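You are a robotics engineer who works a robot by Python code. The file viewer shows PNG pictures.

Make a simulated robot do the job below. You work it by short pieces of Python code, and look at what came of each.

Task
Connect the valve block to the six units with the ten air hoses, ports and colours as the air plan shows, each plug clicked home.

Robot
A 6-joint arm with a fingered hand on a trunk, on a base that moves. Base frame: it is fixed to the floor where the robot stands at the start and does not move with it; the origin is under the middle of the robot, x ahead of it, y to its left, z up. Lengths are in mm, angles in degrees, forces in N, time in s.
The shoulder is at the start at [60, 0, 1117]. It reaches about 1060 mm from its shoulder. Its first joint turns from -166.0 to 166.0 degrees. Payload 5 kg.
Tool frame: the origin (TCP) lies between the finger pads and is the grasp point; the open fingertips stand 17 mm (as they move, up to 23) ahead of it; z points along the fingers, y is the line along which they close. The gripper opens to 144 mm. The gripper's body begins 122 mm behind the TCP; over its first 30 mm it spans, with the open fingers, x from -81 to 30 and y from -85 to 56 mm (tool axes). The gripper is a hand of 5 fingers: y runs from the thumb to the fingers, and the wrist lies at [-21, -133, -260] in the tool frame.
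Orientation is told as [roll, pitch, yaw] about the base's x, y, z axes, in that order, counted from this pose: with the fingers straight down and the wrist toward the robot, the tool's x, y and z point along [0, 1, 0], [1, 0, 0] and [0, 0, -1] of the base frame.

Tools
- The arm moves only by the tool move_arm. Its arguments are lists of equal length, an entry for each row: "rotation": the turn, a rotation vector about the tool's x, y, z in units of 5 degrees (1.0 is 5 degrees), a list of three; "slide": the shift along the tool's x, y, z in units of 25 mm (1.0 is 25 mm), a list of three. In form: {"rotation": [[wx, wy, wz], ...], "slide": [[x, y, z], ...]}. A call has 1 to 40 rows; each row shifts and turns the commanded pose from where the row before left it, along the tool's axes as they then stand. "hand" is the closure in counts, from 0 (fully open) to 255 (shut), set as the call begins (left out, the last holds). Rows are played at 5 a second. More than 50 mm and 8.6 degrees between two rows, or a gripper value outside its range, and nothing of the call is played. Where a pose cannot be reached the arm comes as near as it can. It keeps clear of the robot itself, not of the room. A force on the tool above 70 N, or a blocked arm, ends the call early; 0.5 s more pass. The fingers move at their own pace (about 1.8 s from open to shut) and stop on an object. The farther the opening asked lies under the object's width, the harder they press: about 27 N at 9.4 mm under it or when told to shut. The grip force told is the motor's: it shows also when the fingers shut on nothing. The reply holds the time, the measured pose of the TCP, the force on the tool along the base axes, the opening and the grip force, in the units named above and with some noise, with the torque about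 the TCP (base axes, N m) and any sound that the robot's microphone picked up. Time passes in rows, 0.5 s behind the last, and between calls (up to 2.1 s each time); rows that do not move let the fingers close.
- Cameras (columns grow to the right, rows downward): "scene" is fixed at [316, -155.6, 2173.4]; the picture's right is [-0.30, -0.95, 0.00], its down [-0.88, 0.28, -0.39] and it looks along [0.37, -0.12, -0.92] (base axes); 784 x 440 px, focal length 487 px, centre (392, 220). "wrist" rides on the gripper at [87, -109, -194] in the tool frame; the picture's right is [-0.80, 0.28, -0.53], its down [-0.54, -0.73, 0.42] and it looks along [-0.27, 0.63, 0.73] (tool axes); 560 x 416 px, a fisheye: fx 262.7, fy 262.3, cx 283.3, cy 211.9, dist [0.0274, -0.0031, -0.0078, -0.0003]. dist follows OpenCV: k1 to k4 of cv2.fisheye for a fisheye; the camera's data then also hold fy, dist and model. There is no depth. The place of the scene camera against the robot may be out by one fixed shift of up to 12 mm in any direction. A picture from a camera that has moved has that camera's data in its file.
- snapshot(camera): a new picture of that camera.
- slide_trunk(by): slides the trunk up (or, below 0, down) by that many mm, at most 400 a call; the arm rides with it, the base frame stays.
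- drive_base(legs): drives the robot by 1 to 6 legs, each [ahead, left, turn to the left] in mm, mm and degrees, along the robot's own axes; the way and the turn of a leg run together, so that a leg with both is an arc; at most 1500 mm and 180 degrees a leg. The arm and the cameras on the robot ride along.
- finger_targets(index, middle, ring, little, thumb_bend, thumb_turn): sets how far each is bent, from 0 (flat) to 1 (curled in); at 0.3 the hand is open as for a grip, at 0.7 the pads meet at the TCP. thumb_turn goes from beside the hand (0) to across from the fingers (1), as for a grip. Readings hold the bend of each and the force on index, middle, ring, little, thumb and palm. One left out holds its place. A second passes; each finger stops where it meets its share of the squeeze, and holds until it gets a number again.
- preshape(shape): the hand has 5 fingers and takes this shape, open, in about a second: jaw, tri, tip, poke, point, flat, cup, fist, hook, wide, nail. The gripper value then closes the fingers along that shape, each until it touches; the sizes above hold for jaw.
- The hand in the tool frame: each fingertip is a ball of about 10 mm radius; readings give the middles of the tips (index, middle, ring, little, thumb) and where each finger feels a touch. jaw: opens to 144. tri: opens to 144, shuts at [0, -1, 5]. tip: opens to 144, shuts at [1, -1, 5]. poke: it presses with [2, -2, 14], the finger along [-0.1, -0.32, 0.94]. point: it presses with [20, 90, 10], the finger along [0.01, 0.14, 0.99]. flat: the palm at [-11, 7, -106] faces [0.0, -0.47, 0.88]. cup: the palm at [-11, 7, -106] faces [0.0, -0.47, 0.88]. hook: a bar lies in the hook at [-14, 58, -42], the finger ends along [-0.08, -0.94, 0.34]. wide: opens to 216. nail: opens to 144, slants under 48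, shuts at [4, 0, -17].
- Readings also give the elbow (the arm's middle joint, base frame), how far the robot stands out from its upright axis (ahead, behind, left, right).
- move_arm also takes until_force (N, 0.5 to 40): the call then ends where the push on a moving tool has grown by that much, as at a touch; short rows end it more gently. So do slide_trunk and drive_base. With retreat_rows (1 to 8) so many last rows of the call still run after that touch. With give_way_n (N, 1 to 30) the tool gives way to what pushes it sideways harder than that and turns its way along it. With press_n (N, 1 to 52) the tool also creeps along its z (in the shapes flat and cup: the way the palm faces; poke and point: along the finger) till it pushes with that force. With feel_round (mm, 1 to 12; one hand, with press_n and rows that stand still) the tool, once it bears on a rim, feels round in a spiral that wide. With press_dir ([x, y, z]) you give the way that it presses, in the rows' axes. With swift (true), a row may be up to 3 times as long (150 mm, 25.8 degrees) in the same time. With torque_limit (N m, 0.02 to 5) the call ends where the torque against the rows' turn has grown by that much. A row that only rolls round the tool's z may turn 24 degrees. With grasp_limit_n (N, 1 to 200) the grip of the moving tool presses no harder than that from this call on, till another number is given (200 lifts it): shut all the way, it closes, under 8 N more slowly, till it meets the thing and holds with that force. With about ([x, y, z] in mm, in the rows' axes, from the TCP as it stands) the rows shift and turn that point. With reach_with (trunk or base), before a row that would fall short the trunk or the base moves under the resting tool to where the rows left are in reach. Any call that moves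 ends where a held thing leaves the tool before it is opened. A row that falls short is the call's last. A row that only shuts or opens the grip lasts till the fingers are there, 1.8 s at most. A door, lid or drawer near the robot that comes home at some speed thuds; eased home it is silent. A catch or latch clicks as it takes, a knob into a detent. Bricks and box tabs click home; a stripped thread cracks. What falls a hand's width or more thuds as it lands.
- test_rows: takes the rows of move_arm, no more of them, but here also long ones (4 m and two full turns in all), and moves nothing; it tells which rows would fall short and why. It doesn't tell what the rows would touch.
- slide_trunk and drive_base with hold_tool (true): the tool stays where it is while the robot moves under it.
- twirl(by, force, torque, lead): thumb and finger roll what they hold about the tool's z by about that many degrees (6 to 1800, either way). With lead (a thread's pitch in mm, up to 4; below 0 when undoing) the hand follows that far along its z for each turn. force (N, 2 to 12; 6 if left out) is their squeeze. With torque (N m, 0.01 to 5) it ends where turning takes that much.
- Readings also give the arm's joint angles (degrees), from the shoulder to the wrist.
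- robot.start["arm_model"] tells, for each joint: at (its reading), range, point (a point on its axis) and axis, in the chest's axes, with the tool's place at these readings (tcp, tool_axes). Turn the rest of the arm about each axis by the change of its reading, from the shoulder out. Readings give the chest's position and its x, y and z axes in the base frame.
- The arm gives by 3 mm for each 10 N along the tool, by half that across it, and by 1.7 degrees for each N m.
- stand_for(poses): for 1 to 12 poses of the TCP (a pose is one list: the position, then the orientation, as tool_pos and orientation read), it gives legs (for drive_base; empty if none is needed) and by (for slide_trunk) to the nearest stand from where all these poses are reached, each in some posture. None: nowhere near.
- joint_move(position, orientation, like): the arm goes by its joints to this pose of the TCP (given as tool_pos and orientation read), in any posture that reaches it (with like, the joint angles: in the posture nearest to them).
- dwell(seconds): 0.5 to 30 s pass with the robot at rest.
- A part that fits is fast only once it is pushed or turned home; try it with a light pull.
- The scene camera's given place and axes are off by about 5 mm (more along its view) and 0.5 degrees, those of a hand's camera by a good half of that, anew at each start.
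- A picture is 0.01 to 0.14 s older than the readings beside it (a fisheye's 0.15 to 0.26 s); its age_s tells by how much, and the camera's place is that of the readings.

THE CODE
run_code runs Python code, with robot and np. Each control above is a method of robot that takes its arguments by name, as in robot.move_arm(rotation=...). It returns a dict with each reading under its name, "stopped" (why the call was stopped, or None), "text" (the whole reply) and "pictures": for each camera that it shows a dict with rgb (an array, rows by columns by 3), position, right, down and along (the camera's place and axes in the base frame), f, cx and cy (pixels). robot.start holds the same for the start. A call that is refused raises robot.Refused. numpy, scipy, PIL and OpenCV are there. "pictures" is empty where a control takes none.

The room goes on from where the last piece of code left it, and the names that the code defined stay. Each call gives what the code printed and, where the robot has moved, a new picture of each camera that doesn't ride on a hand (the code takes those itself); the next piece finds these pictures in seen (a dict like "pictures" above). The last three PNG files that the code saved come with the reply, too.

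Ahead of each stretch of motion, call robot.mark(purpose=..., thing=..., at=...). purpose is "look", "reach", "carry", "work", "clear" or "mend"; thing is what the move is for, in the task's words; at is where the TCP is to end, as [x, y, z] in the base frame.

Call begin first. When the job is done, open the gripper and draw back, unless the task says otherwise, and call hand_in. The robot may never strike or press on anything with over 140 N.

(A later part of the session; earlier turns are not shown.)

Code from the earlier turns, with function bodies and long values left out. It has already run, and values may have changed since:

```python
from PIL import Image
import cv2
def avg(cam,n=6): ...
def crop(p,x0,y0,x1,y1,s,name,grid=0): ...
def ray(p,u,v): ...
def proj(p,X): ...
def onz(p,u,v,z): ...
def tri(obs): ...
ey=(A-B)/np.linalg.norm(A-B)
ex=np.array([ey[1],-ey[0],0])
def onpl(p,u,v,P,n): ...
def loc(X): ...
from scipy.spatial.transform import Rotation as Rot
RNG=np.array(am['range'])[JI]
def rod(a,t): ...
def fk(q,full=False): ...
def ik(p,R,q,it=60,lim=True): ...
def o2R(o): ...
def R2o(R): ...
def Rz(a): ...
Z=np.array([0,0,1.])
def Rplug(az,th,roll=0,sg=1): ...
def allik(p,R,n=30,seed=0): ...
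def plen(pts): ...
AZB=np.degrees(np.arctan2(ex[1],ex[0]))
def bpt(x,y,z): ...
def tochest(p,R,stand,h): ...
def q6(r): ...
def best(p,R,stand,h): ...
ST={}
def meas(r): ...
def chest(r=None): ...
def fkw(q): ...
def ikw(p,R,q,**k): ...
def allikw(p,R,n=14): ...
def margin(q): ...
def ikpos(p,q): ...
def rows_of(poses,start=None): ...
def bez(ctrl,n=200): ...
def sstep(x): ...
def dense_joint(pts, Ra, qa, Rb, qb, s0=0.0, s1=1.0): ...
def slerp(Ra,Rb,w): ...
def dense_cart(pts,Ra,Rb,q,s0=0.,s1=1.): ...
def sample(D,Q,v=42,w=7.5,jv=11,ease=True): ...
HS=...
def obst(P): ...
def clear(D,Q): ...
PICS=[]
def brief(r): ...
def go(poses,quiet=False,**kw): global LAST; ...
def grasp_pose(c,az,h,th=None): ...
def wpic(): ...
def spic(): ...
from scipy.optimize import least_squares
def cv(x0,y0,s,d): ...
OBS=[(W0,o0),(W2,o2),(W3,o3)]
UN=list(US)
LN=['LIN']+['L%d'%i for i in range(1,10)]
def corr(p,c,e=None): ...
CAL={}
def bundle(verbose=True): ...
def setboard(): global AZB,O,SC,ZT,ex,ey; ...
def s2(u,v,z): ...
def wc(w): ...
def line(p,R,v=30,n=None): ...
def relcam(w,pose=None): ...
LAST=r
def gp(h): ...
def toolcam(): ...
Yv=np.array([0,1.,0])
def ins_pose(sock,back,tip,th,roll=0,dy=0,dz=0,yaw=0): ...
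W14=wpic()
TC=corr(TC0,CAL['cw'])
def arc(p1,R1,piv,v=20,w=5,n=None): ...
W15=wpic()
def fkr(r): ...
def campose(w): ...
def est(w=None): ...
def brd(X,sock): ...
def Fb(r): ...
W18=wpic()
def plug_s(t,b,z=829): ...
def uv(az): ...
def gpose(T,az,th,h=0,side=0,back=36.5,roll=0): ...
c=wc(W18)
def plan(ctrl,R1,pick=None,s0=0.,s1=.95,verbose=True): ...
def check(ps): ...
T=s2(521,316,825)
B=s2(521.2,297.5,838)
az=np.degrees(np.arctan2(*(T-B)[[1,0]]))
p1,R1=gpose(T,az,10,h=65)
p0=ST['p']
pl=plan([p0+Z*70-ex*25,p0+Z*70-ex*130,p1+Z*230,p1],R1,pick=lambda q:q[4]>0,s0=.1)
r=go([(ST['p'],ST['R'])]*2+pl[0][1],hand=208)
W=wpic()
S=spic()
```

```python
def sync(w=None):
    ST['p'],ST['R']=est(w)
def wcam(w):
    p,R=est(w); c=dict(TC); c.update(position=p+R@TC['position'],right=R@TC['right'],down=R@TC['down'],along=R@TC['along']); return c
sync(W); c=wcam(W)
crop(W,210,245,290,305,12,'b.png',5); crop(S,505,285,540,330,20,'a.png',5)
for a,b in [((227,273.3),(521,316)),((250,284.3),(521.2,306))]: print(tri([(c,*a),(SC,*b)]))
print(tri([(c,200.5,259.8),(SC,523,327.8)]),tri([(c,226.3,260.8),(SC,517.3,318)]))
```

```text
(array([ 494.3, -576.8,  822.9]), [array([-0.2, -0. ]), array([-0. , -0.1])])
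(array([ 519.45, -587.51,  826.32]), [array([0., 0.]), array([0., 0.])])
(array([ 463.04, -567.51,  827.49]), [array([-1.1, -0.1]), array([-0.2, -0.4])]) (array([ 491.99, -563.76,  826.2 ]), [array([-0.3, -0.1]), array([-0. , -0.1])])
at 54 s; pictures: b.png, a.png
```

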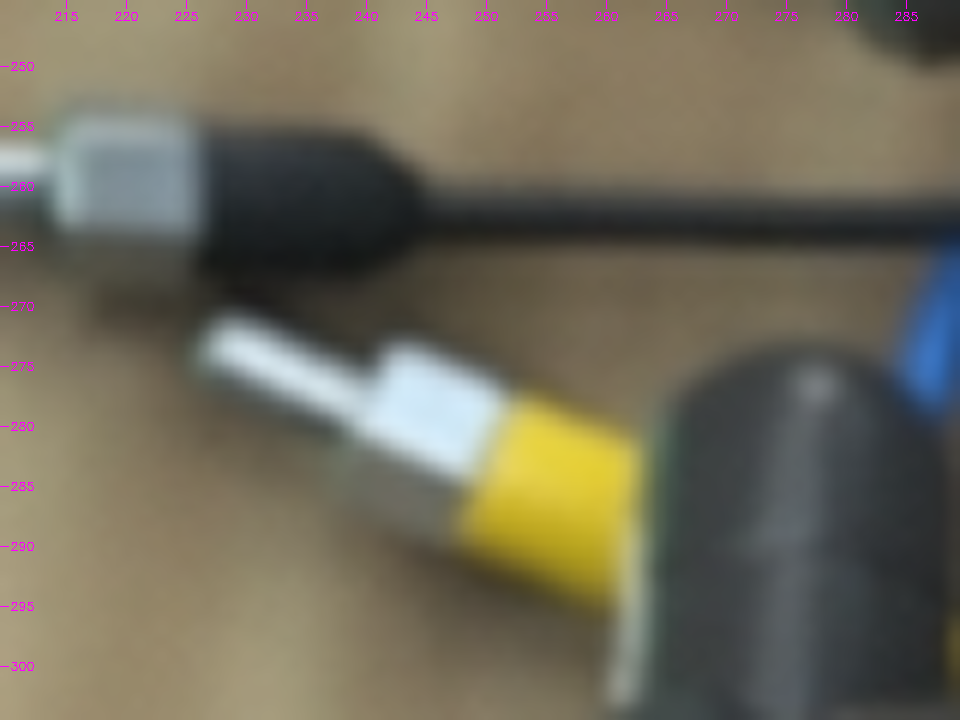

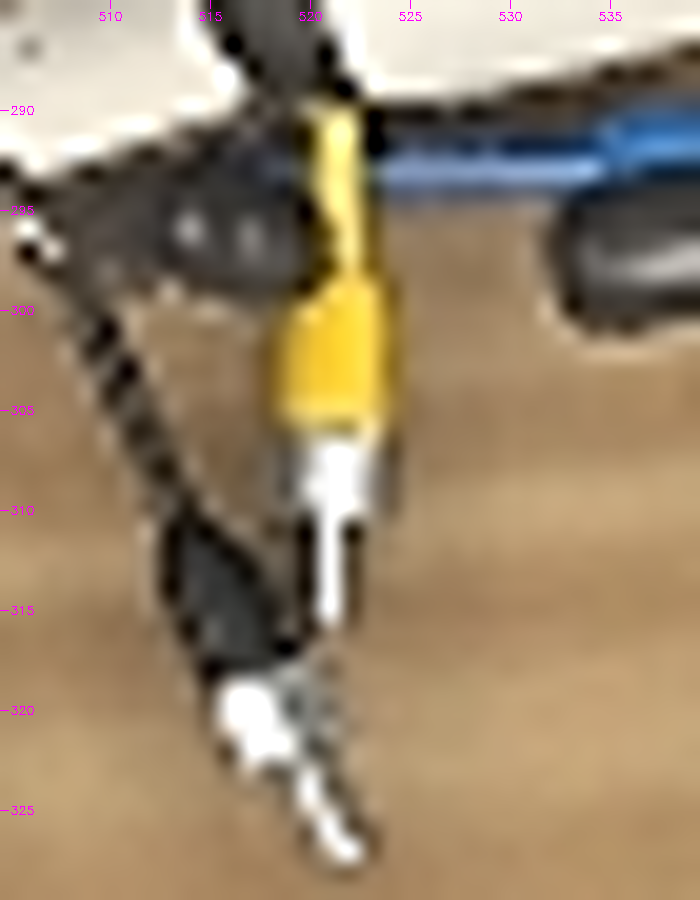

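```python
T=onz(c,227,273.3,825.5); J=onz(c,250,284.3,829); az=np.degrees(np.arctan2(*(T-J)[[1,0]])); print(T,J,az)
az=158.5; T=J+27*uv(az); th=12
r=go([gpose(T,az,th,h,s) for h,s in [(50,0),(30,0),(15,-1),(9,-6),(6,-13),(4,-18)]]); print(r['finger forces'])
r=go(line(gpose(T,az,th,-6,-20)[0],ST['R'],v=1.5),until_force=2.5); print(r['finger forces'],gpose(T,az,th,0,-20)[0])
W=wpic(); crop(W,230,220,350,320,9,'b.png',5)
```

```text
[ 493.98 -577.75  825.5 ] [ 518.65 -588.38  829.  ] 156.69452478988103
t 55.9 stop None p [523.5, -610.1, 816.9] F [1.0, 0.6, 1.0] w 27.8 0.0 q [40, 40, 102, 12, 78, -149] tr 1118.3 {"joints allow a turn about the tool's z of": [80.0, -30.0]}
   meas-cmd [ 0.97 -1.38 -1.94] [ 0.19 -0.07 -0.  ]
[0.1, 0.1, 0.0, 0.0, 0.0, 0.0]
t 57.5 stop stopped in row 4: the force on the tool changed by as much as was asked; the commanded pose now lies on the row's line, as far along as the tool got p [523.8, -609.6, 815.0] F [0.6, 1.2, 1.4] w 26.7 0.0 q [40, 40, 102, 12, 78, -149] tr 1118.2 {"joints allow a turn about the tool's z of": [80.0, -30.0], 'stopped in row 4': "the force on the tool changed by as much as was asked; the commanded pose now lies on the row's line, as far along as the tool got"}
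   meas-cmd [2.   0.98 6.16] [ 0.19 -0.07 -0.  ]
[0.1, 0.0, 0.0, 0.1, 0.0, 0.0] [ 521.8  -610.58  814.84]
at 57 s; pictures: scene, b.png
```

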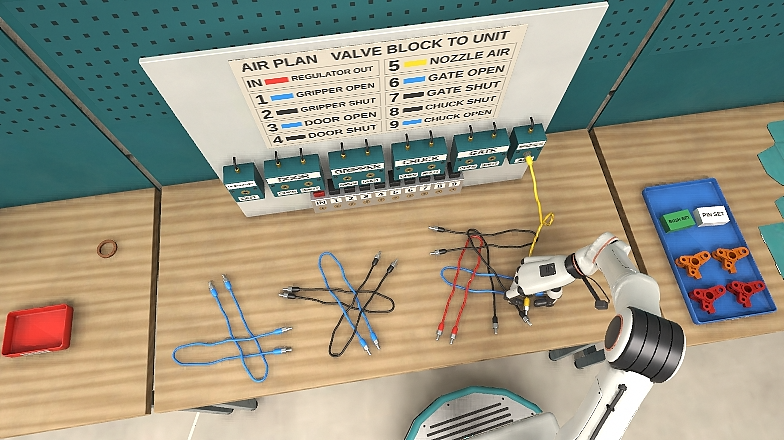

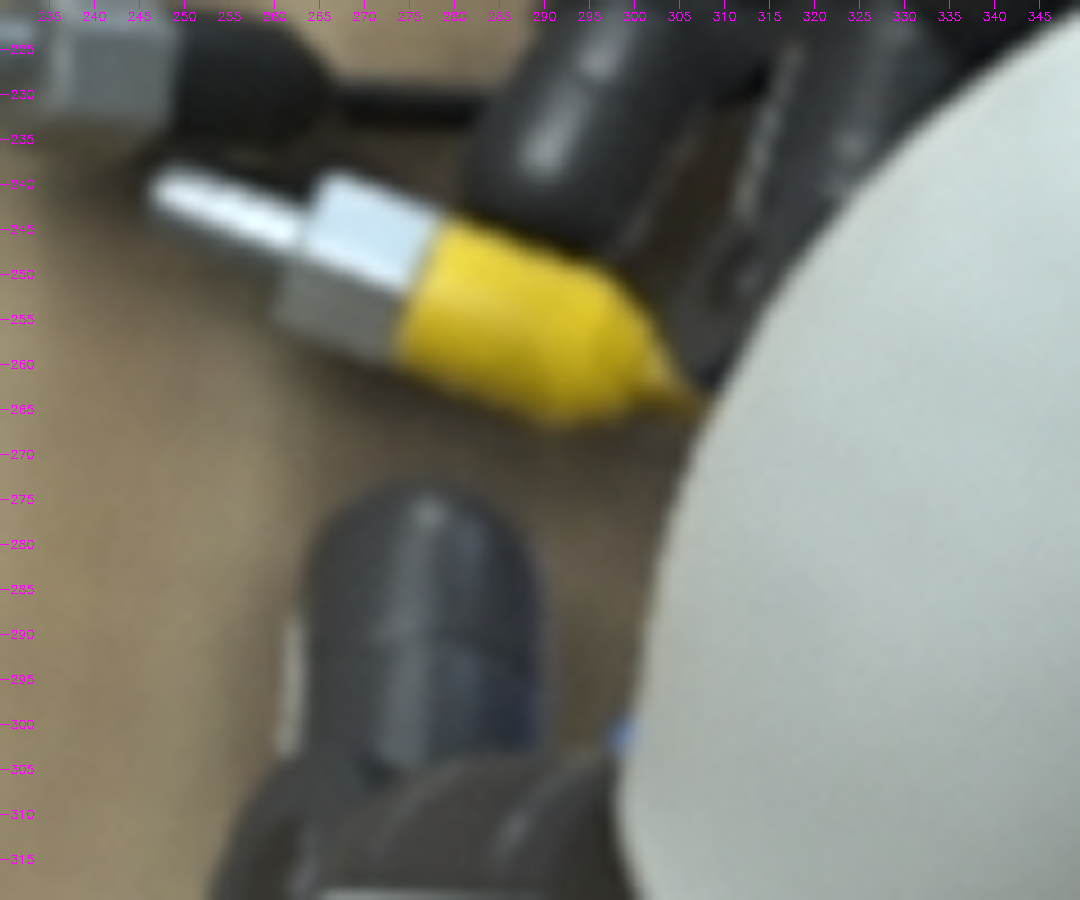

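```python
def shut(n=4,press=2.5):
    dn=(ST['R'].T@(-Z)).round(4).tolist()
    r=go([(ST['p'],ST['R'])]*n,press_n=press,press_dir=dn,hand=255); print(np.array(r['fingertips'])[[0,4]].tolist(),r['finger forces']); return r
r=shut()
W=wpic(); crop(W,230,220,330,300,10,'a.png',5)
robot.mark(purpose='carry',thing='yellow hose, second plug',at=(CAL['P']['L5']-20*ex).round().tolist())
sync(W); p0=ST['p'].copy()
r=go([(p0+Z*h,ST['R']) for h in (6,14,28,45)]); print(np.array(r['fingertips'])[[0,4]].tolist(),r['finger forces'])
W=wpic(); crop(W,230,220,330,300,10,'b.png',5); sync(W)
```

```text
t 59.8 stop None p [523.6, -610.0, 814.8] F [0.5, 0.4, 3.2] w 8.0 27.0 q [40, 40, 102, 12, 78, -149] tr 1118.3 {'mean force': [0.53, 0.57, 2.46], 'touch': [[9.3, 4.4, -19.0], None, None, None, [2.1, -10.0, -16.1]], "joints allow a turn about the tool's z of": [90.0, -30.0]}
   meas-cmd [-0.2 -0.4 -0.2] [-0.09  0.04 -0.  ]
[[11.9, 9.8, -17.8], [-0.1, -18.2, -17.5]] [22.2, 0.0, 0.1, 0.0, 25.0, 0.0]
t 62.0 stop None p [521.7, -609.1, 857.3] F [0.0, -0.2, -0.3] w 7.0 27.0 q [40, 34, 103, 10, 82, -148] tr 1118.2 {'touch': [[9.3, 3.5, -19.1], None, None, None, [2.4, -10.3, -16.5]], "joints allow a turn about the tool's z of": [80.0, -30.0]}
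   meas-cmd [-2.13  0.29 -3.29] [ 0.01 -0.11  0.02]
[[12.5, 9.4, -18.0], [-1.2, -17.0, -16.7]] [21.7, 0.0, 0.1, 0.0, 22.2, 0.1]
at 63 s; pictures: scene, a.png, b.png
```

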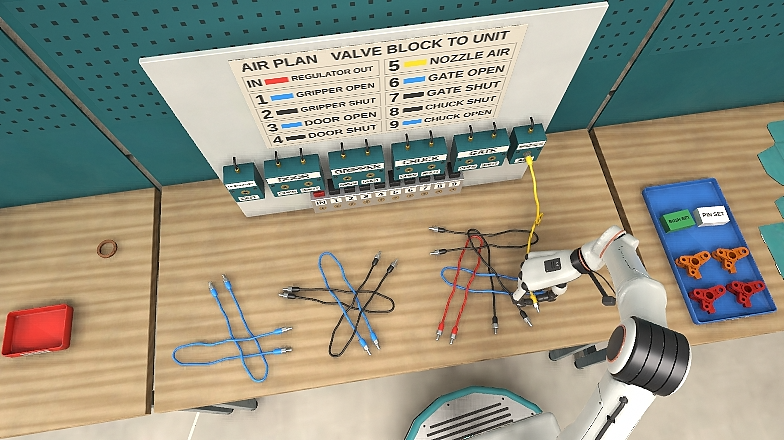

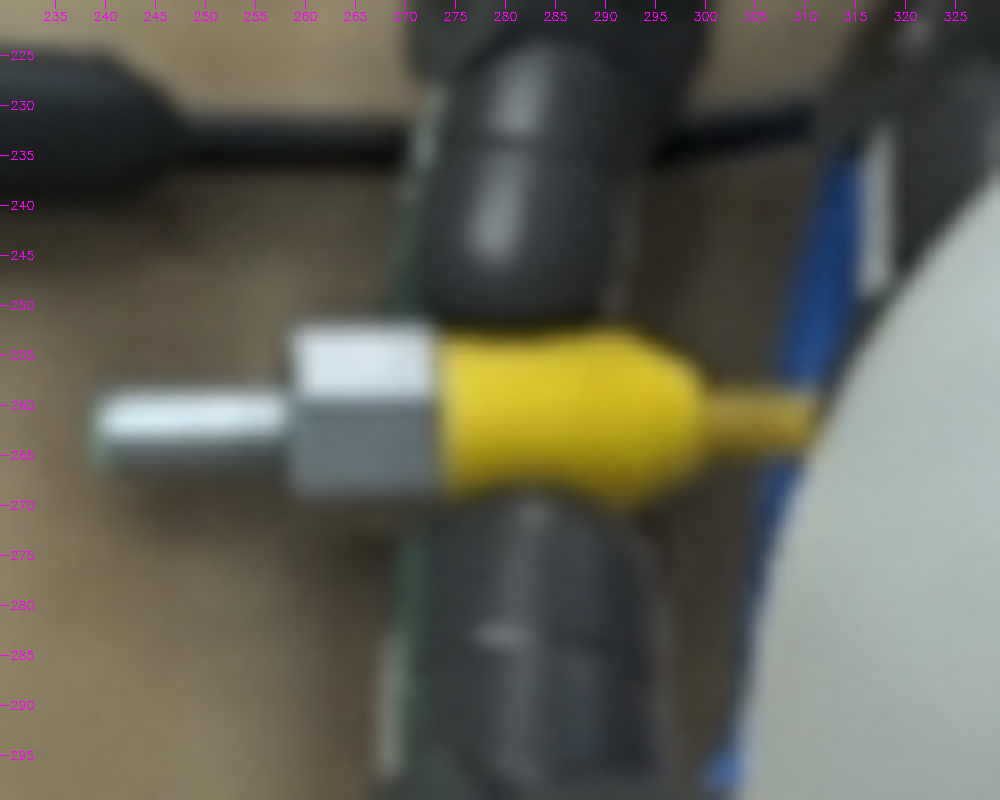

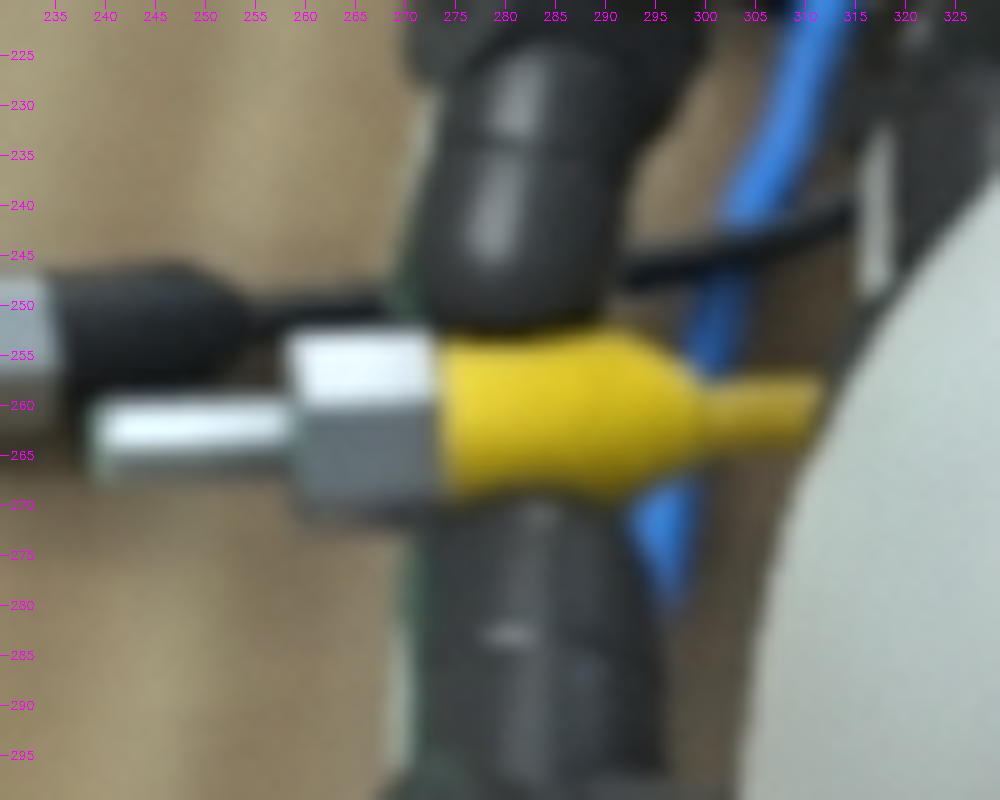

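```python
r=go([(ST['p'],ST['R'])]*3,grasp_limit_n=8); print(np.array(r['fingertips'])[[0,4]].tolist(),r['finger forces'])
W=wpic(); crop(W,230,220,330,300,10,'b.png',5)
```

```text
t 66.5 stop None p [521.8, -609.2, 857.1] F [-0.8, 1.0, -0.2] w 5.4 8.5 q [40, 35, 103, 10, 83, -148] tr 1118.3 {'mean force': [-0.02, -0.18, -0.46], 'touch': [[4.5, 4.6, -16.8], None, None, None, [1.2, -10.9, -14.7]], "joints allow a turn about the tool's z of": [80.0, -30.0]}
   meas-cmd [-0.34 -0.2  -1.45] [0.09 0.09 0.02]
[[4.8, 11.1, -15.2], [1.9, -19.4, -15.5]] [11.8, 0.0, 0.0, 0.0, 11.8, 0.1]
at 67 s; pictures: scene, b.png
```

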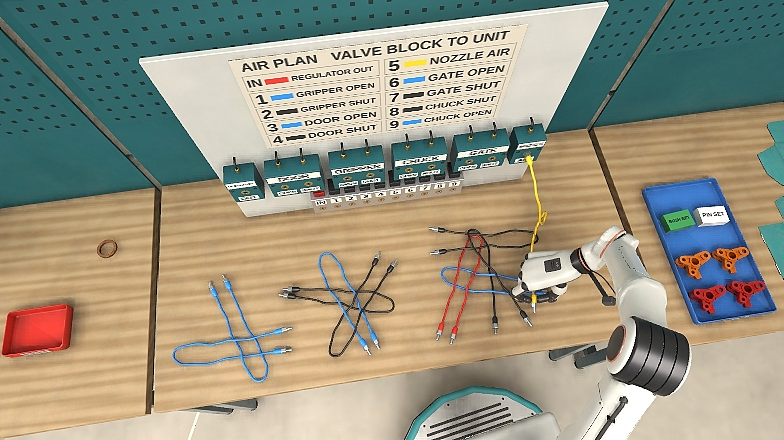

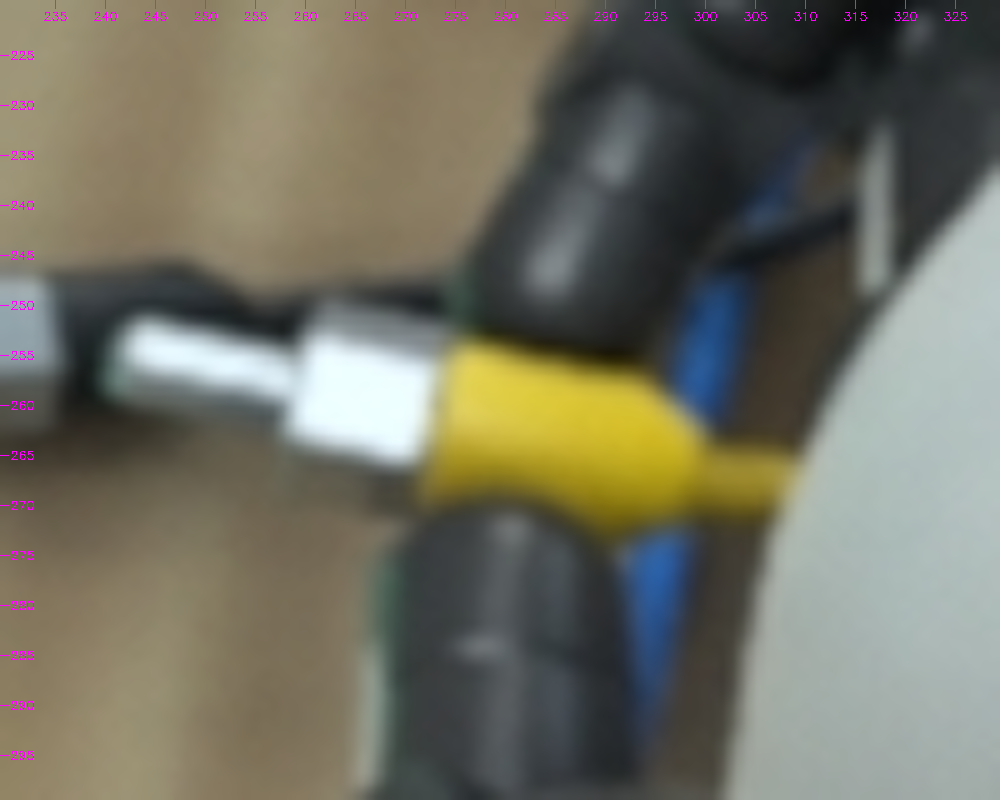

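```python
def fitplug(pts,r=None,verbose=True):
    # pts: {distance from tip: (u,v)}
    r=r or LAST; ft=np.array(r['fingertips'])[[0,4]]; tc=r.get('touch'); tc=np.array([tc[0],tc[4]],float) if tc and tc[0] and tc[4] else None
    mid=ft.mean(0); ln=ft[0]-ft[1]; ln/=np.linalg.norm(ln)
    def mk(x):
        t,y=np.radians(x[3:5]); return x[:3],np.array([np.cos(t)*np.cos(y),np.sin(y),np.sin(t)*np.cos(y)])
    def res(x):
        T,d=mk(x); o=[]
        for s,p in pts.items():
            e=proj(TC,T-d*s)-p; a=proj(TC,T)-proj(TC,T-d*30); a/=np.linalg.norm(a)
            o+=[e@a/(.6 if s<30 else 1.2),(e[0]*a[1]-e[1]*a[0])/(.3 if s<30 else .5)]
        ds=[np.linalg.norm(np.cross(f-T,d)) for f in ft]
        o+=[(ds[0]-ds[1])/1.2,np.degrees(np.arcsin(d@ln))/3]
        if tc is not None:
            m=tc.mean(0); v=(m-T)-d*((m-T)@d); o+=list(v/.8)
        return np.array(o)
    s=least_squares(res,[38,-3,-5,15,0]); T,d=mk(s.x)
    if verbose: print('tip',T.round(1),'pitch',s.x[3].round(1),'yaw',s.x[4].round(1),'pinch at',((T-mid)@d).round(1),'sd',np.sqrt(np.diag(np.linalg.inv(s.jac.T@s.jac))).round(1),'res',s.fun.round(1))
    return T,d
print('first plug'); fitplug({0:(249.3,251.3),16:(265.8,260.3),52:(302.5,280)},W15['r'])
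TIP,DIR=fitplug({0:(240.3,255),16:(259.3,258.8),27.5:(273.5,261.5),52:(300,267)})
print(np.array(TC['position']))
```

```text
first plug
tip [32.6 -3.6 -5.3] pitch 6.8 yaw 0.8 pinch at 29.7 sd [0.6 1.2 2.1 3.7 2. ] res [-0.3 -0.1 -0.2 -0.1  1.2 -0.7  0.4  1.2  0.1  1.1 -0.7]
tip [37.  -8.1 -0.3] pitch 26.0 yaw -7.8 pinch at 37.0 sd [1.  1.6 2.9 4.8 2.5] res [-0.5 -0.6 -0.   0.3  1.1  1.1 -1.3  0.1 -1.9 -0.9 -0.6 -0.2  1.2]
[  85.85 -108.3  -192.58]
at 67 s; pictures: none, as the robot has not moved
```

```python
S=spic(); crop(S,515,280,555,320,22,'a.png',5)
p,R=est(W)
for s in (0,16,27.5,52): print(s,proj(SC,p+R@(TIP-DIR*s)))
print(proj(SC,np.array(LAST['fingertips'])[[0,4]]@R.T+p))
```

```text
0 [535.16 312.63]
16 [534.47 306.64]
27.5 [533.97 302.35]
52 [532.92 293.25]
[[528.24 298.9 ]
 [539.44 298.64]]
at 67 s; pictures: a.png
```

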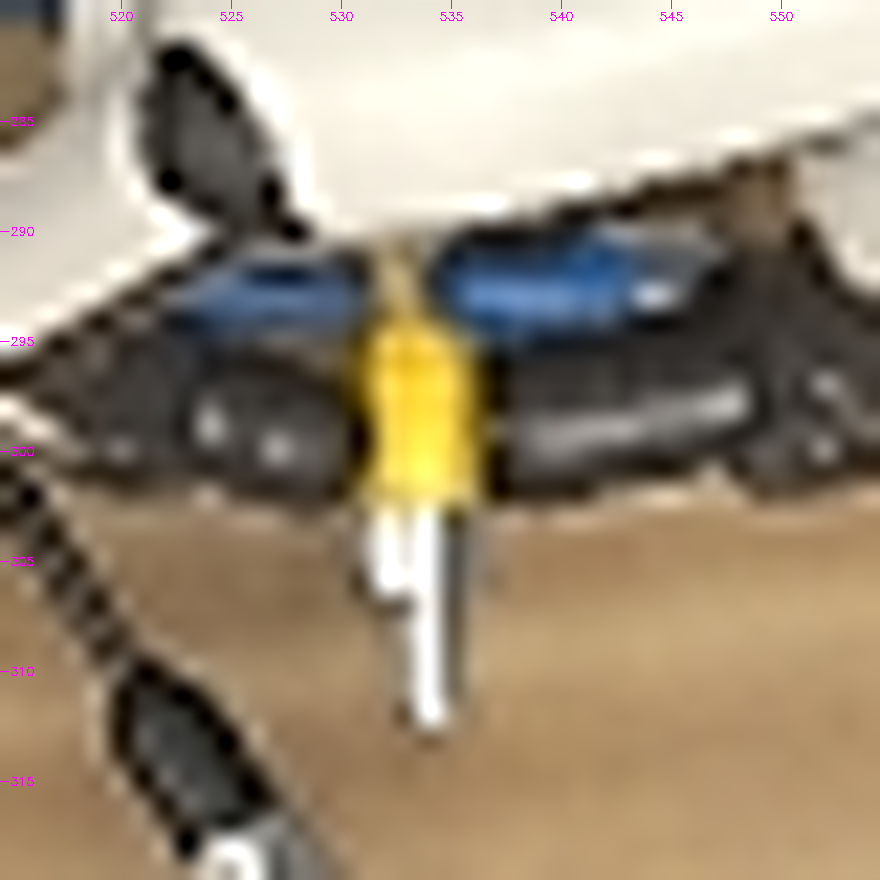

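```python
def dirv(pitch,yaw):
    t,y=np.radians([pitch,yaw]); return np.array([np.cos(t)*np.cos(y),np.sin(y),np.sin(t)*np.cos(y)])
def fitplug(pts,w=None,sc=None,yaw=None,pitch=None,verbose=True):
    w=w or PICS[-1]; r=w['r']; ft=np.array(r['fingertips'])[[0,4]]; tc=r.get('touch'); tc=np.array([tc[0],tc[4]],float) if tc and tc[0] and tc[4] else None
    mid=ft.mean(0); ln=ft[0]-ft[1]; ln/=np.linalg.norm(ln); pw,Rw=est(w)
    def res(x):
        T=x[:3]; d=dirv(*x[3:5]); o=[]
        for s,p in pts.items():
            e=proj(TC,T-d*s)-p; a=proj(TC,T)-proj(TC,T-d*30); a/=np.linalg.norm(a)
            o+=[e@a/(.6 if s<30 else 1.2),(e[0]*a[1]-e[1]*a[0])/(.3 if s<30 else .5)]
        ds=[np.linalg.norm(np.cross(f-T,d)) for f in ft]
        o+=[(ds[0]-ds[1])/1.2,np.degrees(np.arcsin(d@ln))/5]
        if tc is not None:
            m=tc.mean(0); v=(m-T)-d*((m-T)@d); o+=list(v/.8)
        if sc is not None:
            a=proj(SC,pw+Rw@T)-proj(SC,pw+Rw@(T-d*52)); b=np.subtract(*sc); o.append((a[0]*b[1]-a[1]*b[0])/np.linalg.norm(a)/.4)
        if yaw is not None: o.append((x[4]-yaw[0])/yaw[1])
        if pitch is not None: o.append((x[3]-pitch[0])/pitch[1])
        return np.array(o)
    s=least_squares(res,[38,-3,-5,15,0]); T=s.x[:3]; d=dirv(*s.x[3:5])
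    if verbose: print('tip',T.round(1),'pitch',s.x[3].round(1),'yaw',s.x[4].round(1),'pinch at',((T-mid)@d).round(1),'line yaw',np.degrees(np.arctan2(-ln[0],ln[1])).round(1),'sd',np.sqrt(np.diag(np.linalg.inv(s.jac.T@s.jac))).round(1),'res',s.fun.round(1))
    return T,d
TIP,DIR=fitplug({0:(240.3,255),16:(259.3,258.8),27.5:(273.5,261.5),52:(300,267)},sc=[(534.2,312.6),(533,294)])
def Rins(d,roll=0,az=None):
    az=AZB if az is None else az
    y=Yv-d*(d@Yv); y/=np.linalg.norm(y); Mt=np.array([d,y,np.cross(d,y)]).T
    e=uv(az); Mw=np.array([e,uv(az-90),-Z]).T
    return rod(e,np.radians(roll))@Mw@Mt.T
def ipose(sock,back,roll=0,d=None,dy=0,dz=0):
    R=Rins(DIR if d is None else d,roll); return CAL['P'][sock]-ex*back+ey*dy+Z*dz-R@TIP,R
print('home clearance',clear([ipose('L5',-18)],[ST['q']]))
sync(W); p1,R1=ipose('L5',40); p0=ST['p']
pl=plan([p0+Z*130+ey*20,p1-ex*170+Z*70,p1],R1,s1=.93)
ok=check(pl[0][1]); print(pl[0][4][::22].round())
```

```text
tip [36.3 -7.1  1.6] pitch 29.2 yaw -6.1 pinch at 37.2 line yaw -5.4 sd [0.5 0.6 1.1 1.6 0.8] res [-0.9 -0.6  0.1  0.3  1.4  1.1 -1.2  0.1 -1.9 -0.2 -0.7 -0.2  1.3  0.3]
home clearance (2, 0, 0)
  end [-23.  49.  77. -73.  82. 139.] rows 32 clear (60, 0, 9) margin 27
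  end [-23.  49.  77. 153. -82.   6.] rows 27 clear (60, 0, 9) margin 5
  test: every row is in reach
[[  40.   35.  103.   10.   83. -148.]
 [  40.   22.  115.   21.   70. -136.]
 [  36.   10.  127.   37.   51. -118.]
 [  27.   -0.  137.   56.   30.  -97.]
 [  13.   -4.  142.   77.    6.  -75.]
 [  -2.   -1.  139.   98.  -18.  -51.]
 [ -15.   10.  129.  118.  -41.  -30.]
 [ -22.   23.  112.  136.  -61.  -11.]
 [ -24.   38.   93.  149.  -76.    4.]
 [ -23.   48.   77.  153.  -82.    6.]]
at 67 s; pictures: scene
```

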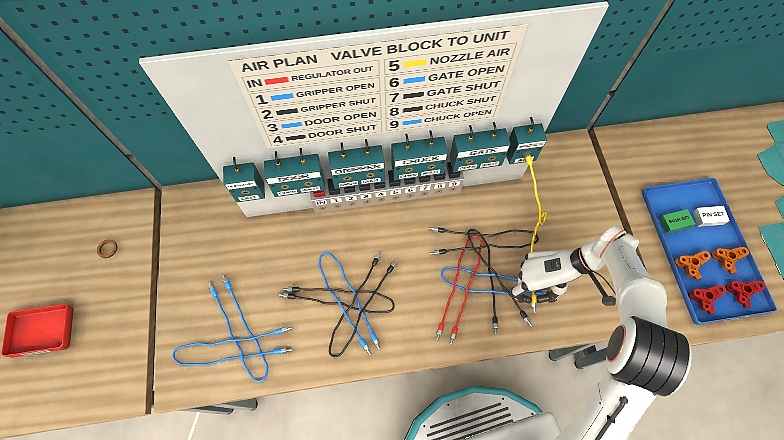

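```python
r=go(pl[0][1]); print(np.array(r['fingertips'])[[0,4]].tolist(),r['finger forces'])
W=wpic(); sync(W); crop(W,0,0,560,416,2,'a.png'); crop(W,185,215,325,305,8,'b.png',5)
S=spic(); crop(S,370,175,430,235,14,'c.png',5)
```

```text
t 73.6 stop None p [837.5, -330.5, 894.9] F [-0.2, -0.1, -0.4] w 6.7 8.2 q [-23, 49, 76, 153, -82, 5] tr 1118.1 {'touch': [[3.7, 4.9, -17.1], None, None, None, [2.4, -9.2, -15.7]], "joints allow a turn about the tool's z of": [10.0, -300.0]}
   meas-cmd [ 1.53  1.63 -3.73] [-0.3   0.03  0.51]
[[5.4, 12.0, -15.7], [0.5, -18.7, -16.9]] [10.0, 0.0, 0.1, 0.0, 9.3, 0.0]
at 76 s; pictures: scene, a.png, b.png, c.png
```

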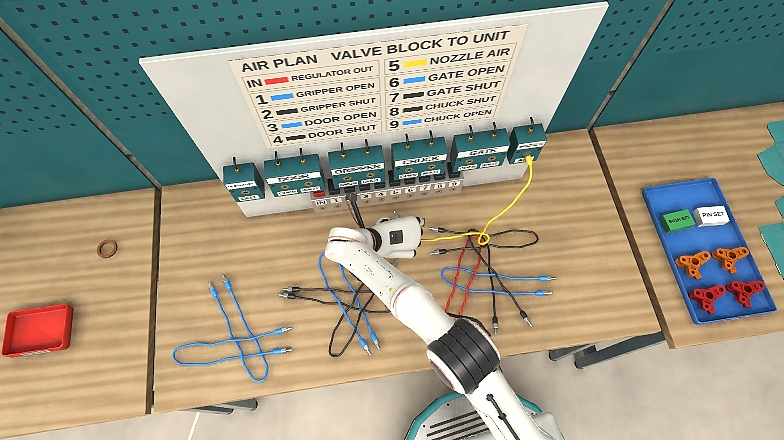

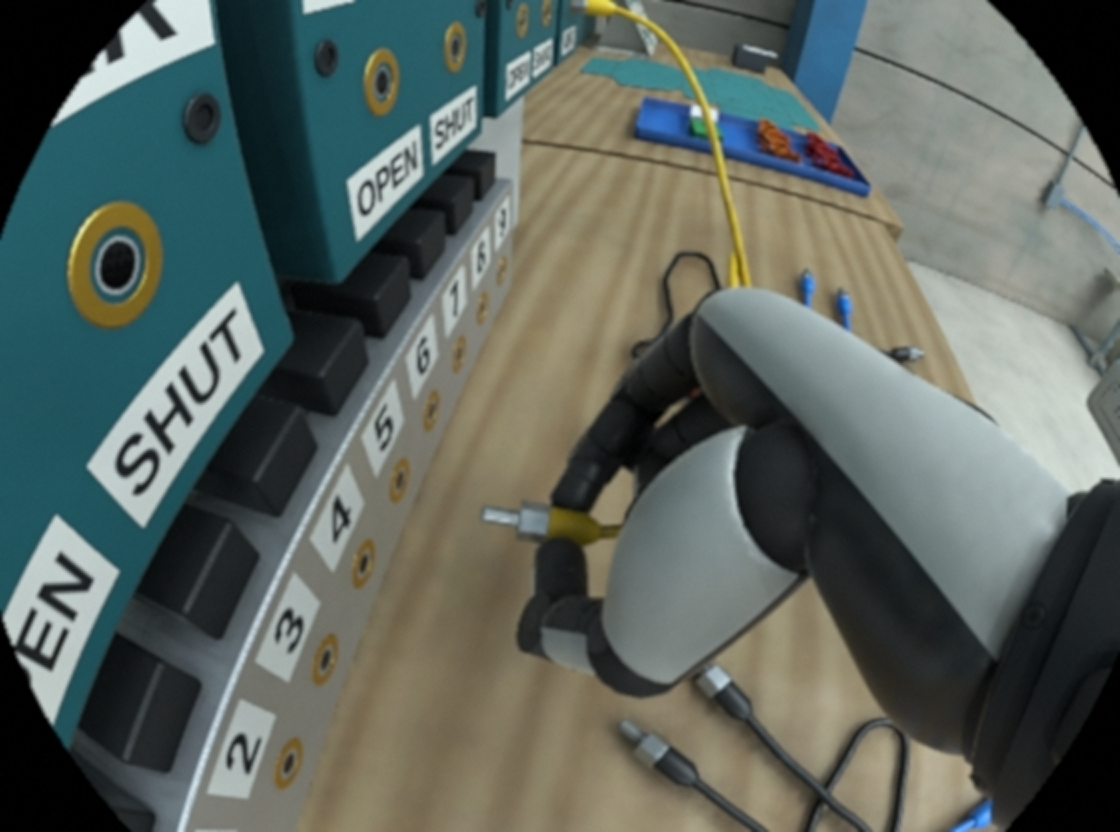

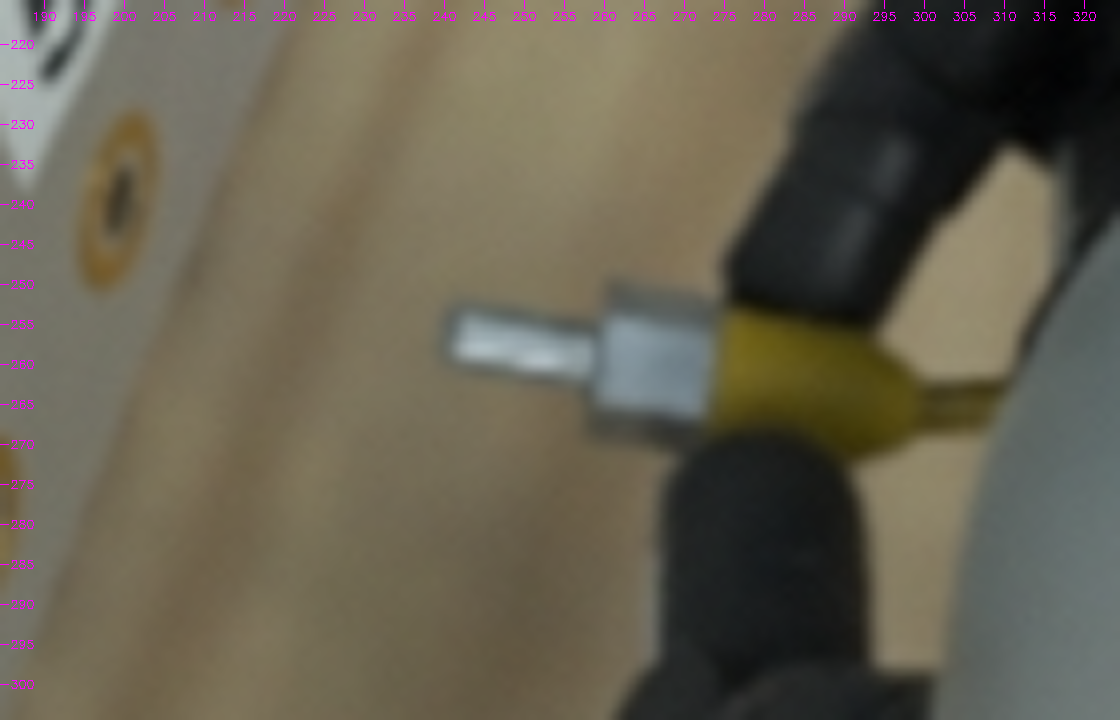

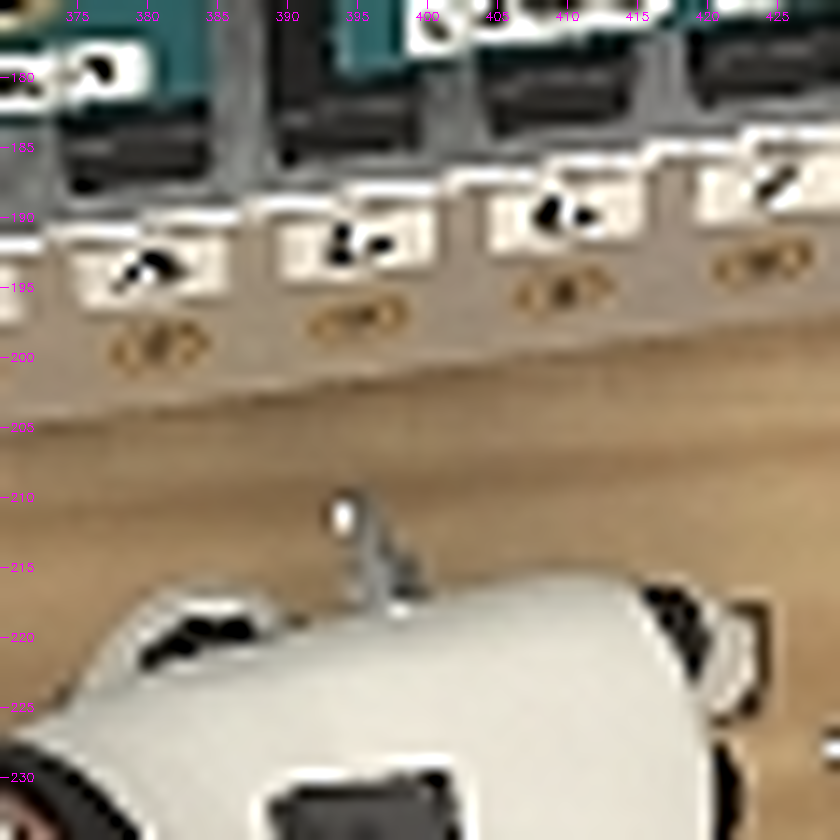

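```python
from scipy.ndimage import map_coordinates, gaussian_filter
def find_sock(w,c,name,rng=5.):
    P=CAL['P'][name]; u=proj(c,P); D=P-c['position']; dist=np.linalg.norm(D)
    if not(12<u[0]<548 and 12<u[1]<404) or dist>420 or (D@ex)/dist<.12 or np.hypot(u[0]-283,u[1]-212)>285: return None
    im=w['rgb'].astype(float); yel=(im[...,0]*.7+im[...,1]*.3-im[...,2])/(im.sum(2)/3+15)
    g=np.arange(-13,13.1,.5); A,B=np.meshgrid(g,g); rr=np.hypot(A,B); pts=P+A[...,None]*ey+B[...,None]*Z
    U=proj(c,pts); 
    # render ring template in the image and match by shifting in pixels
    x0,y0=(U.reshape(-1,2).min(0)-3).astype(int); x1,y1=(U.reshape(-1,2).max(0)+4).astype(int)
    ang=np.linspace(0,2*np.pi,80); S_=8; T=np.zeros(((y1-y0)*S_,(x1-x0)*S_),np.uint8)
    for rad,val in((10,255),(5,0)):
        q=proj(c,P+rad*(np.cos(ang)[:,None]*ey+np.sin(ang)[:,None]*Z)); cv2.fillPoly(T,[np.round(((q-[x0,y0]+.5)*S_-.5)*16).astype(np.int32)],val,shift=4)
    T=gaussian_filter(cv2.resize(T,None,fx=1/S_,fy=1/S_,interpolation=cv2.INTER_AREA).astype(float),.9)
    M=gaussian_filter(T,1.5)>12; yy,xx=np.nonzero(M); t=T[M]-T[M].mean(); t/=np.linalg.norm(t)
    def sc(dx,dy):
        v=map_coordinates(yel,[yy+y0+dy,xx+x0+dx],order=1,mode='nearest'); v=v-v.mean(); return v@t/(np.linalg.norm(v)+1e-9)
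    b=max(((sc(dx,dy),dx,dy) for dx in np.arange(-rng,rng+.1,1) for dy in np.arange(-rng,rng+.1,1)))
    for st in(.4,.15,.05): b=max(((sc(b[1]+i*st,b[2]+j*st),b[1]+i*st,b[2]+j*st) for i in range(-2,3) for j in range(-2,3)))
    return (u+[b[1],b[2]],b[0])
USED={'NOZ'}
def socks(w,thr=.85,verbose=True):
    c=wcam(w); o={}
    for k in UN+LN:
        if k in USED: continue
        f=find_sock(w,c,k)
        if f and f[1]>thr: o[k]=tuple(f[0])
        if f and verbose: print(' ',k,(f[0]-proj(c,CAL['P'][k])).round(1),round(f[1],2),end=';')
    if verbose: print()
    return o
W20=W
o=socks(W); OBS.append((W,o))
for i,(w,oo) in enumerate(OBS):
    if w is W14: oo.update({k:v for k,v in socks(w).items()})
bundle(); setboard(); TC0,sd=toolcam(); TC=corr(TC0,CAL['cw']); print(TC['position'])
```

```text
REG [-5.  3.] 0.03;  GrS [ 4.3 -1.3] 0.82;  CO [-0.2  1.7] 0.92;  CS [-0.4  1.4] 0.93;  L2 [-0.2 -2.9] 0.9;  L3 [-0.1 -2.6] 0.92;  L4 [ 0.  -2.1] 0.91;  L5 [-0.1 -1.3] 0.93;  L6 [-0.2 -0.9] 0.93;  L7 [-0.2 -0.4] 0.92;  L8 [-0.2 -0.4] 0.91;  L9 [-0.2 -0.1] 0.91;
  GaO [-0.5 -3.2] 0.91;  GaS [-0.3 -2.8] 0.92;
0 rms 0.29 {'cross1': [0.2, -1.0], 'tC2a': [-1.0, -0.0]}
1 rms 0.4 {}
2 rms 0.22 {}
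3 rms 0.33 {'tC2a': [0.0, 1.3], 'jB1a': [-0.4, 1.1]}
4 rms 0.18 {}
5 rms 0.1 {}
scene [-6.62 -8.01 -1.73  0.28 -0.29 -0.02] [3.57 3.81 3.3  0.16 0.14 0.13]
wrist [1.78 1.14 1.43 0.3  0.05 0.05] [1.03 1.39 1.85 0.09 0.12 0.12]
board [ 912.57 -319.15   -8.82  821.65 1069.99  914.55    0.22    0.     42.19  366.06  235.69   75.49  -85.48 -246.16 -371.76   60.22  430.29 -430.63   51.75]
sd [1.13 1.04 0.14 2.06 2.09 2.07 0.33 0.1  0.1  0.95 0.7  0.59 0.57 0.63 0.85 0.3  1.65 1.29 1.04]
[  85.7  -108.16 -193.41]
at 76 s; pictures: none, as the robot has not moved
```

```python
def camof(p,R):
    c=dict(TC); c.update(position=p+R@TC['position'],right=R@TC['right'],down=R@TC['down'],along=R@TC['along']); return c
def pnp(w,o):
    p,R=est(w)
    if not o: return p,R
    def f(x): return p+x[:3],Rot.from_rotvec(np.radians(x[3:])).as_matrix()@R
    def res(x): return np.r_[x[:3]/1.2,x[3:]/.2,(proj(camof(*f(x)),np.array([CAL['P'][k] for k in o]))-np.array(list(o.values()))).ravel()/.25]
    s=least_squares(res,np.zeros(6),loss='soft_l1'); print('pnp',len(o),s.x.round(2),'rms',(np.sqrt((s.fun[6:]**2).mean())*.25).round(2)); return f(s.x)
p,R=pnp(W,o)
pts={0:(240.2,256.6),16:(259.3,259.6),27.5:(274.3,261.6),52:(299.5,265.3)}
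for yw in (-6,-9,-12):
    TIP,DIR=fitplug(pts,yaw=(yw,.5)); X=p+R@TIP; print('   ',brd(X,'L5'),'scene rel',proj(SC,X)-proj(SC,CAL['P']['L5']))
print('seen rel',np.subtract((394.2,209.7),(395.1,197.1)))
```

```text
pnp 10 [ 0.31  2.11  0.42 -0.04  0.06 -0.04] rms 0.08
tip [34.5 -6.4  4. ] pitch 34.7 yaw -6.3 pinch at 37.6 line yaw -9.1 sd [0.4 0.5 0.9 1.3 0.5] res [-1.9 -0.4 -0.1 -0.1  2.7  1.1 -1.7  0.5 -1.9  0.5 -0.8  0.2  1.2 -0.5]
    [-39.79   4.34  -4.62] scene rel [ 0.66 13.3 ]
tip [35.7 -8.2  1. ] pitch 29.7 yaw -9.1 pinch at 37.3 line yaw -9.1 sd [0.4 0.5 0.9 1.3 0.5] res [-1.  -0.3 -0.2 -0.   2.2  1.  -2.1  0.4 -1.9 -0.  -0.6  0.1  1.2 -0.2]
    [-40.02   6.14  -1.45] scene rel [ 0.05 13.  ]
tip [ 36.8 -10.   -2.3] pitch 24.3 yaw -12.1 pinch at 37.2 line yaw -9.1 sd [0.4 0.5 1.  1.4 0.5] res [-0.5 -0.3 -0.4 -0.   1.8  1.  -2.   0.4 -2.  -0.6 -0.5  0.   1.2 -0.1]
    [-40.47   8.05   1.99] scene rel [-0.59 12.74]
seen rel [-0.9 12.6]
at 76 s; pictures: none, as the robot has not moved
```

```python
def overlay(pic,cam,P3s,x0,y0,x1,y1,s,name,cols=((255,0,0),(0,255,0),(0,128,255),(255,0,255)),off=(0,0),gain=1.):
    im=np.clip(cv2.resize(pic['rgb'][y0:y1,x0:x1],None,fx=s,fy=s,interpolation=cv2.INTER_CUBIC)*gain,0,255).astype(np.uint8).copy()
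    for P3,col in zip(P3s,cols):
        for u in proj(cam,np.array(P3))+off: cv2.circle(im,tuple(np.round((u-[x0,y0]+.5)*s).astype(int).tolist()),3,col,-1)
    Image.fromarray(im).save(name)
c3=[]
for yw in (-6,-10,-14):
    T_,D_=fitplug(pts,yaw=(yw,.5),verbose=False); c3.append([p+R@(T_-D_*s) for s in(0,16,27.5)])
c3.append([CAL['P'][k] for k in('L4','L5','L6')])
overlay(S,SC,c3,376,190,416,225,26,'a.png',gain=1.2)
```

```text
at 76 s; pictures: a.png
```

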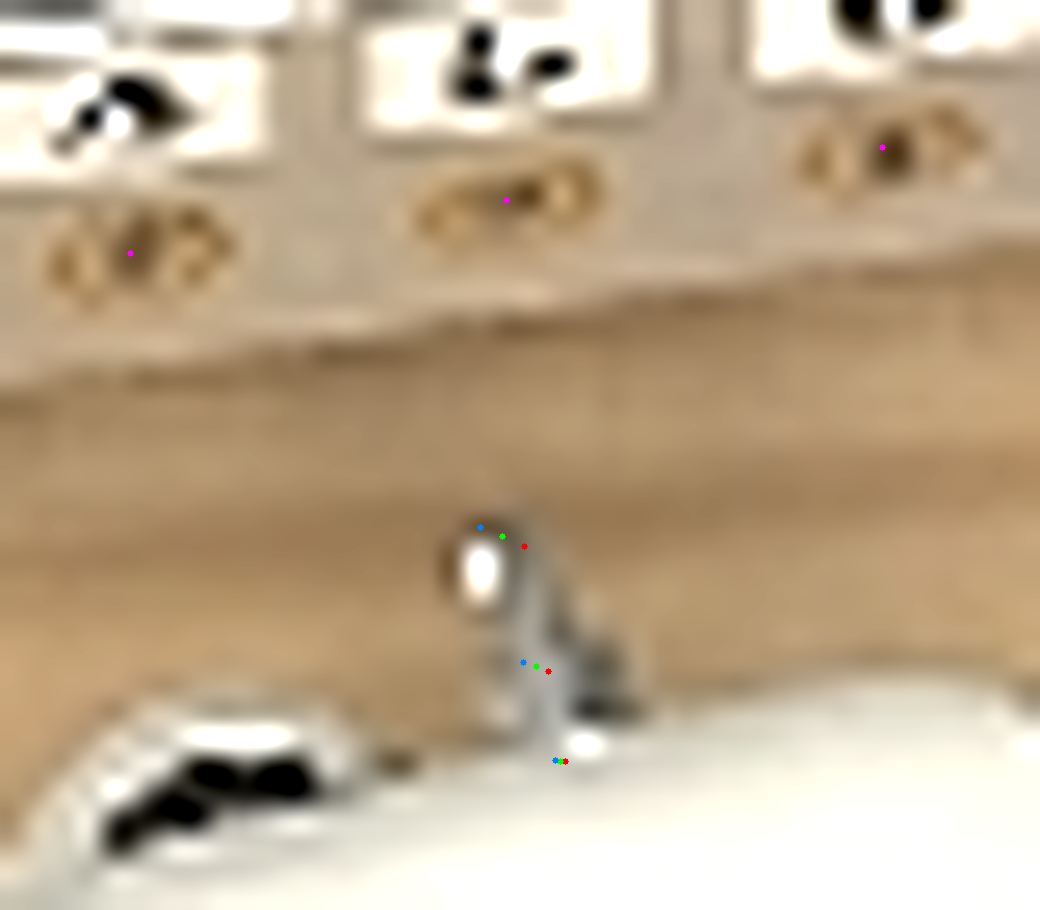

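```python
TIP,DIR=fitplug(pts,yaw=(-10,.5))
def approach(sock,d,roll=0,depth=9,f=3,dy=0,dz=0):
    p1,R1=ipose(sock,7,roll,d,dy,dz)
    ps=arc(p1,R1,TIP,v=14,w=4)
    r=go(ps+[(p1,R1)],quiet=True)
    w=wpic(); o=socks(w,verbose=False); p,R=pnp(w,o); e=brd(p+R@TIP,sock)-[0,dy,dz]; print('at 7 mm:',e); 
    ST['p'],ST['R']=p,R
    p0=p-ey*e[1]-Z*e[2]-ex*e[0]
    r=go([(p0+ex*s,R) for s in np.arange(-5,depth+.1,2)],until_force=f)
    w2=wpic(); o=socks(w2,verbose=False); p,R=pnp(w2,o); print('tip',brd(p+R@TIP,sock),'F',Fb(r),np.array(r['fingertips'])[[0,4]].tolist())
    crop(w,215,225,315,295,10,'a.png',5); crop(w2,215,225,315,295,10,'b.png',5)
    return p,R
ST['p'],ST['R']=p,R
robot.mark(purpose='work',thing='yellow hose plug into port 5',at=(CAL['P']['L5']-20*ex).round().tolist())
p,R=approach('L5',dirv(31,-8))
```

```text
tip [36.1 -8.8 -0. ] pitch 28.0 yaw -10.1 pinch at 37.3 line yaw -9.1 sd [0.4 0.5 0.9 1.4 0.5] res [-0.8 -0.3 -0.2 -0.   2.1  1.  -2.1  0.4 -2.  -0.2 -0.6  0.1  1.2 -0.2]
pnp 9 [ 0.88  2.34 -0.73  0.02  0.04 -0.1 ] rms 0.09
at 7 mm: [-6.83 -3.08 -0.08]
t 80.6 stop stopped in row 6: the force on the tool changed by as much as was asked; the commanded pose now lies on the row's line, as far along as the tool got p [876.5, -341.5, 895.9] F [-1.1, 0.8, -0.3] w 7.0 7.8 q [-21, 56, 65, 155, -86, 5] tr 1118.1 {'touch': [[2.4, 4.2, -16.2], None, None, None, [3.1, -10.2, -16.1]], "joints allow a turn about the tool's z of": [10.0, -300.0], 'stopped in row 6': "the force on the tool changed by as much as was asked; the commanded pose now lies on the row's line, as far along as the tool got"}
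   meas-cmd [-9.73 -0.89 -0.16] [-0.05 -0.01  0.15]
pnp 8 [ 1.01  2.66 -0.34  0.04 -0.01 -0.11] rms 0.16
tip [0.48 0.66 0.01] F [-1.2  0.6 -0.3] [[4.6, 12.2, -14.5], [1.2, -18.4, -16.9]]
at 81 s; pictures: scene, a.png, b.png
```

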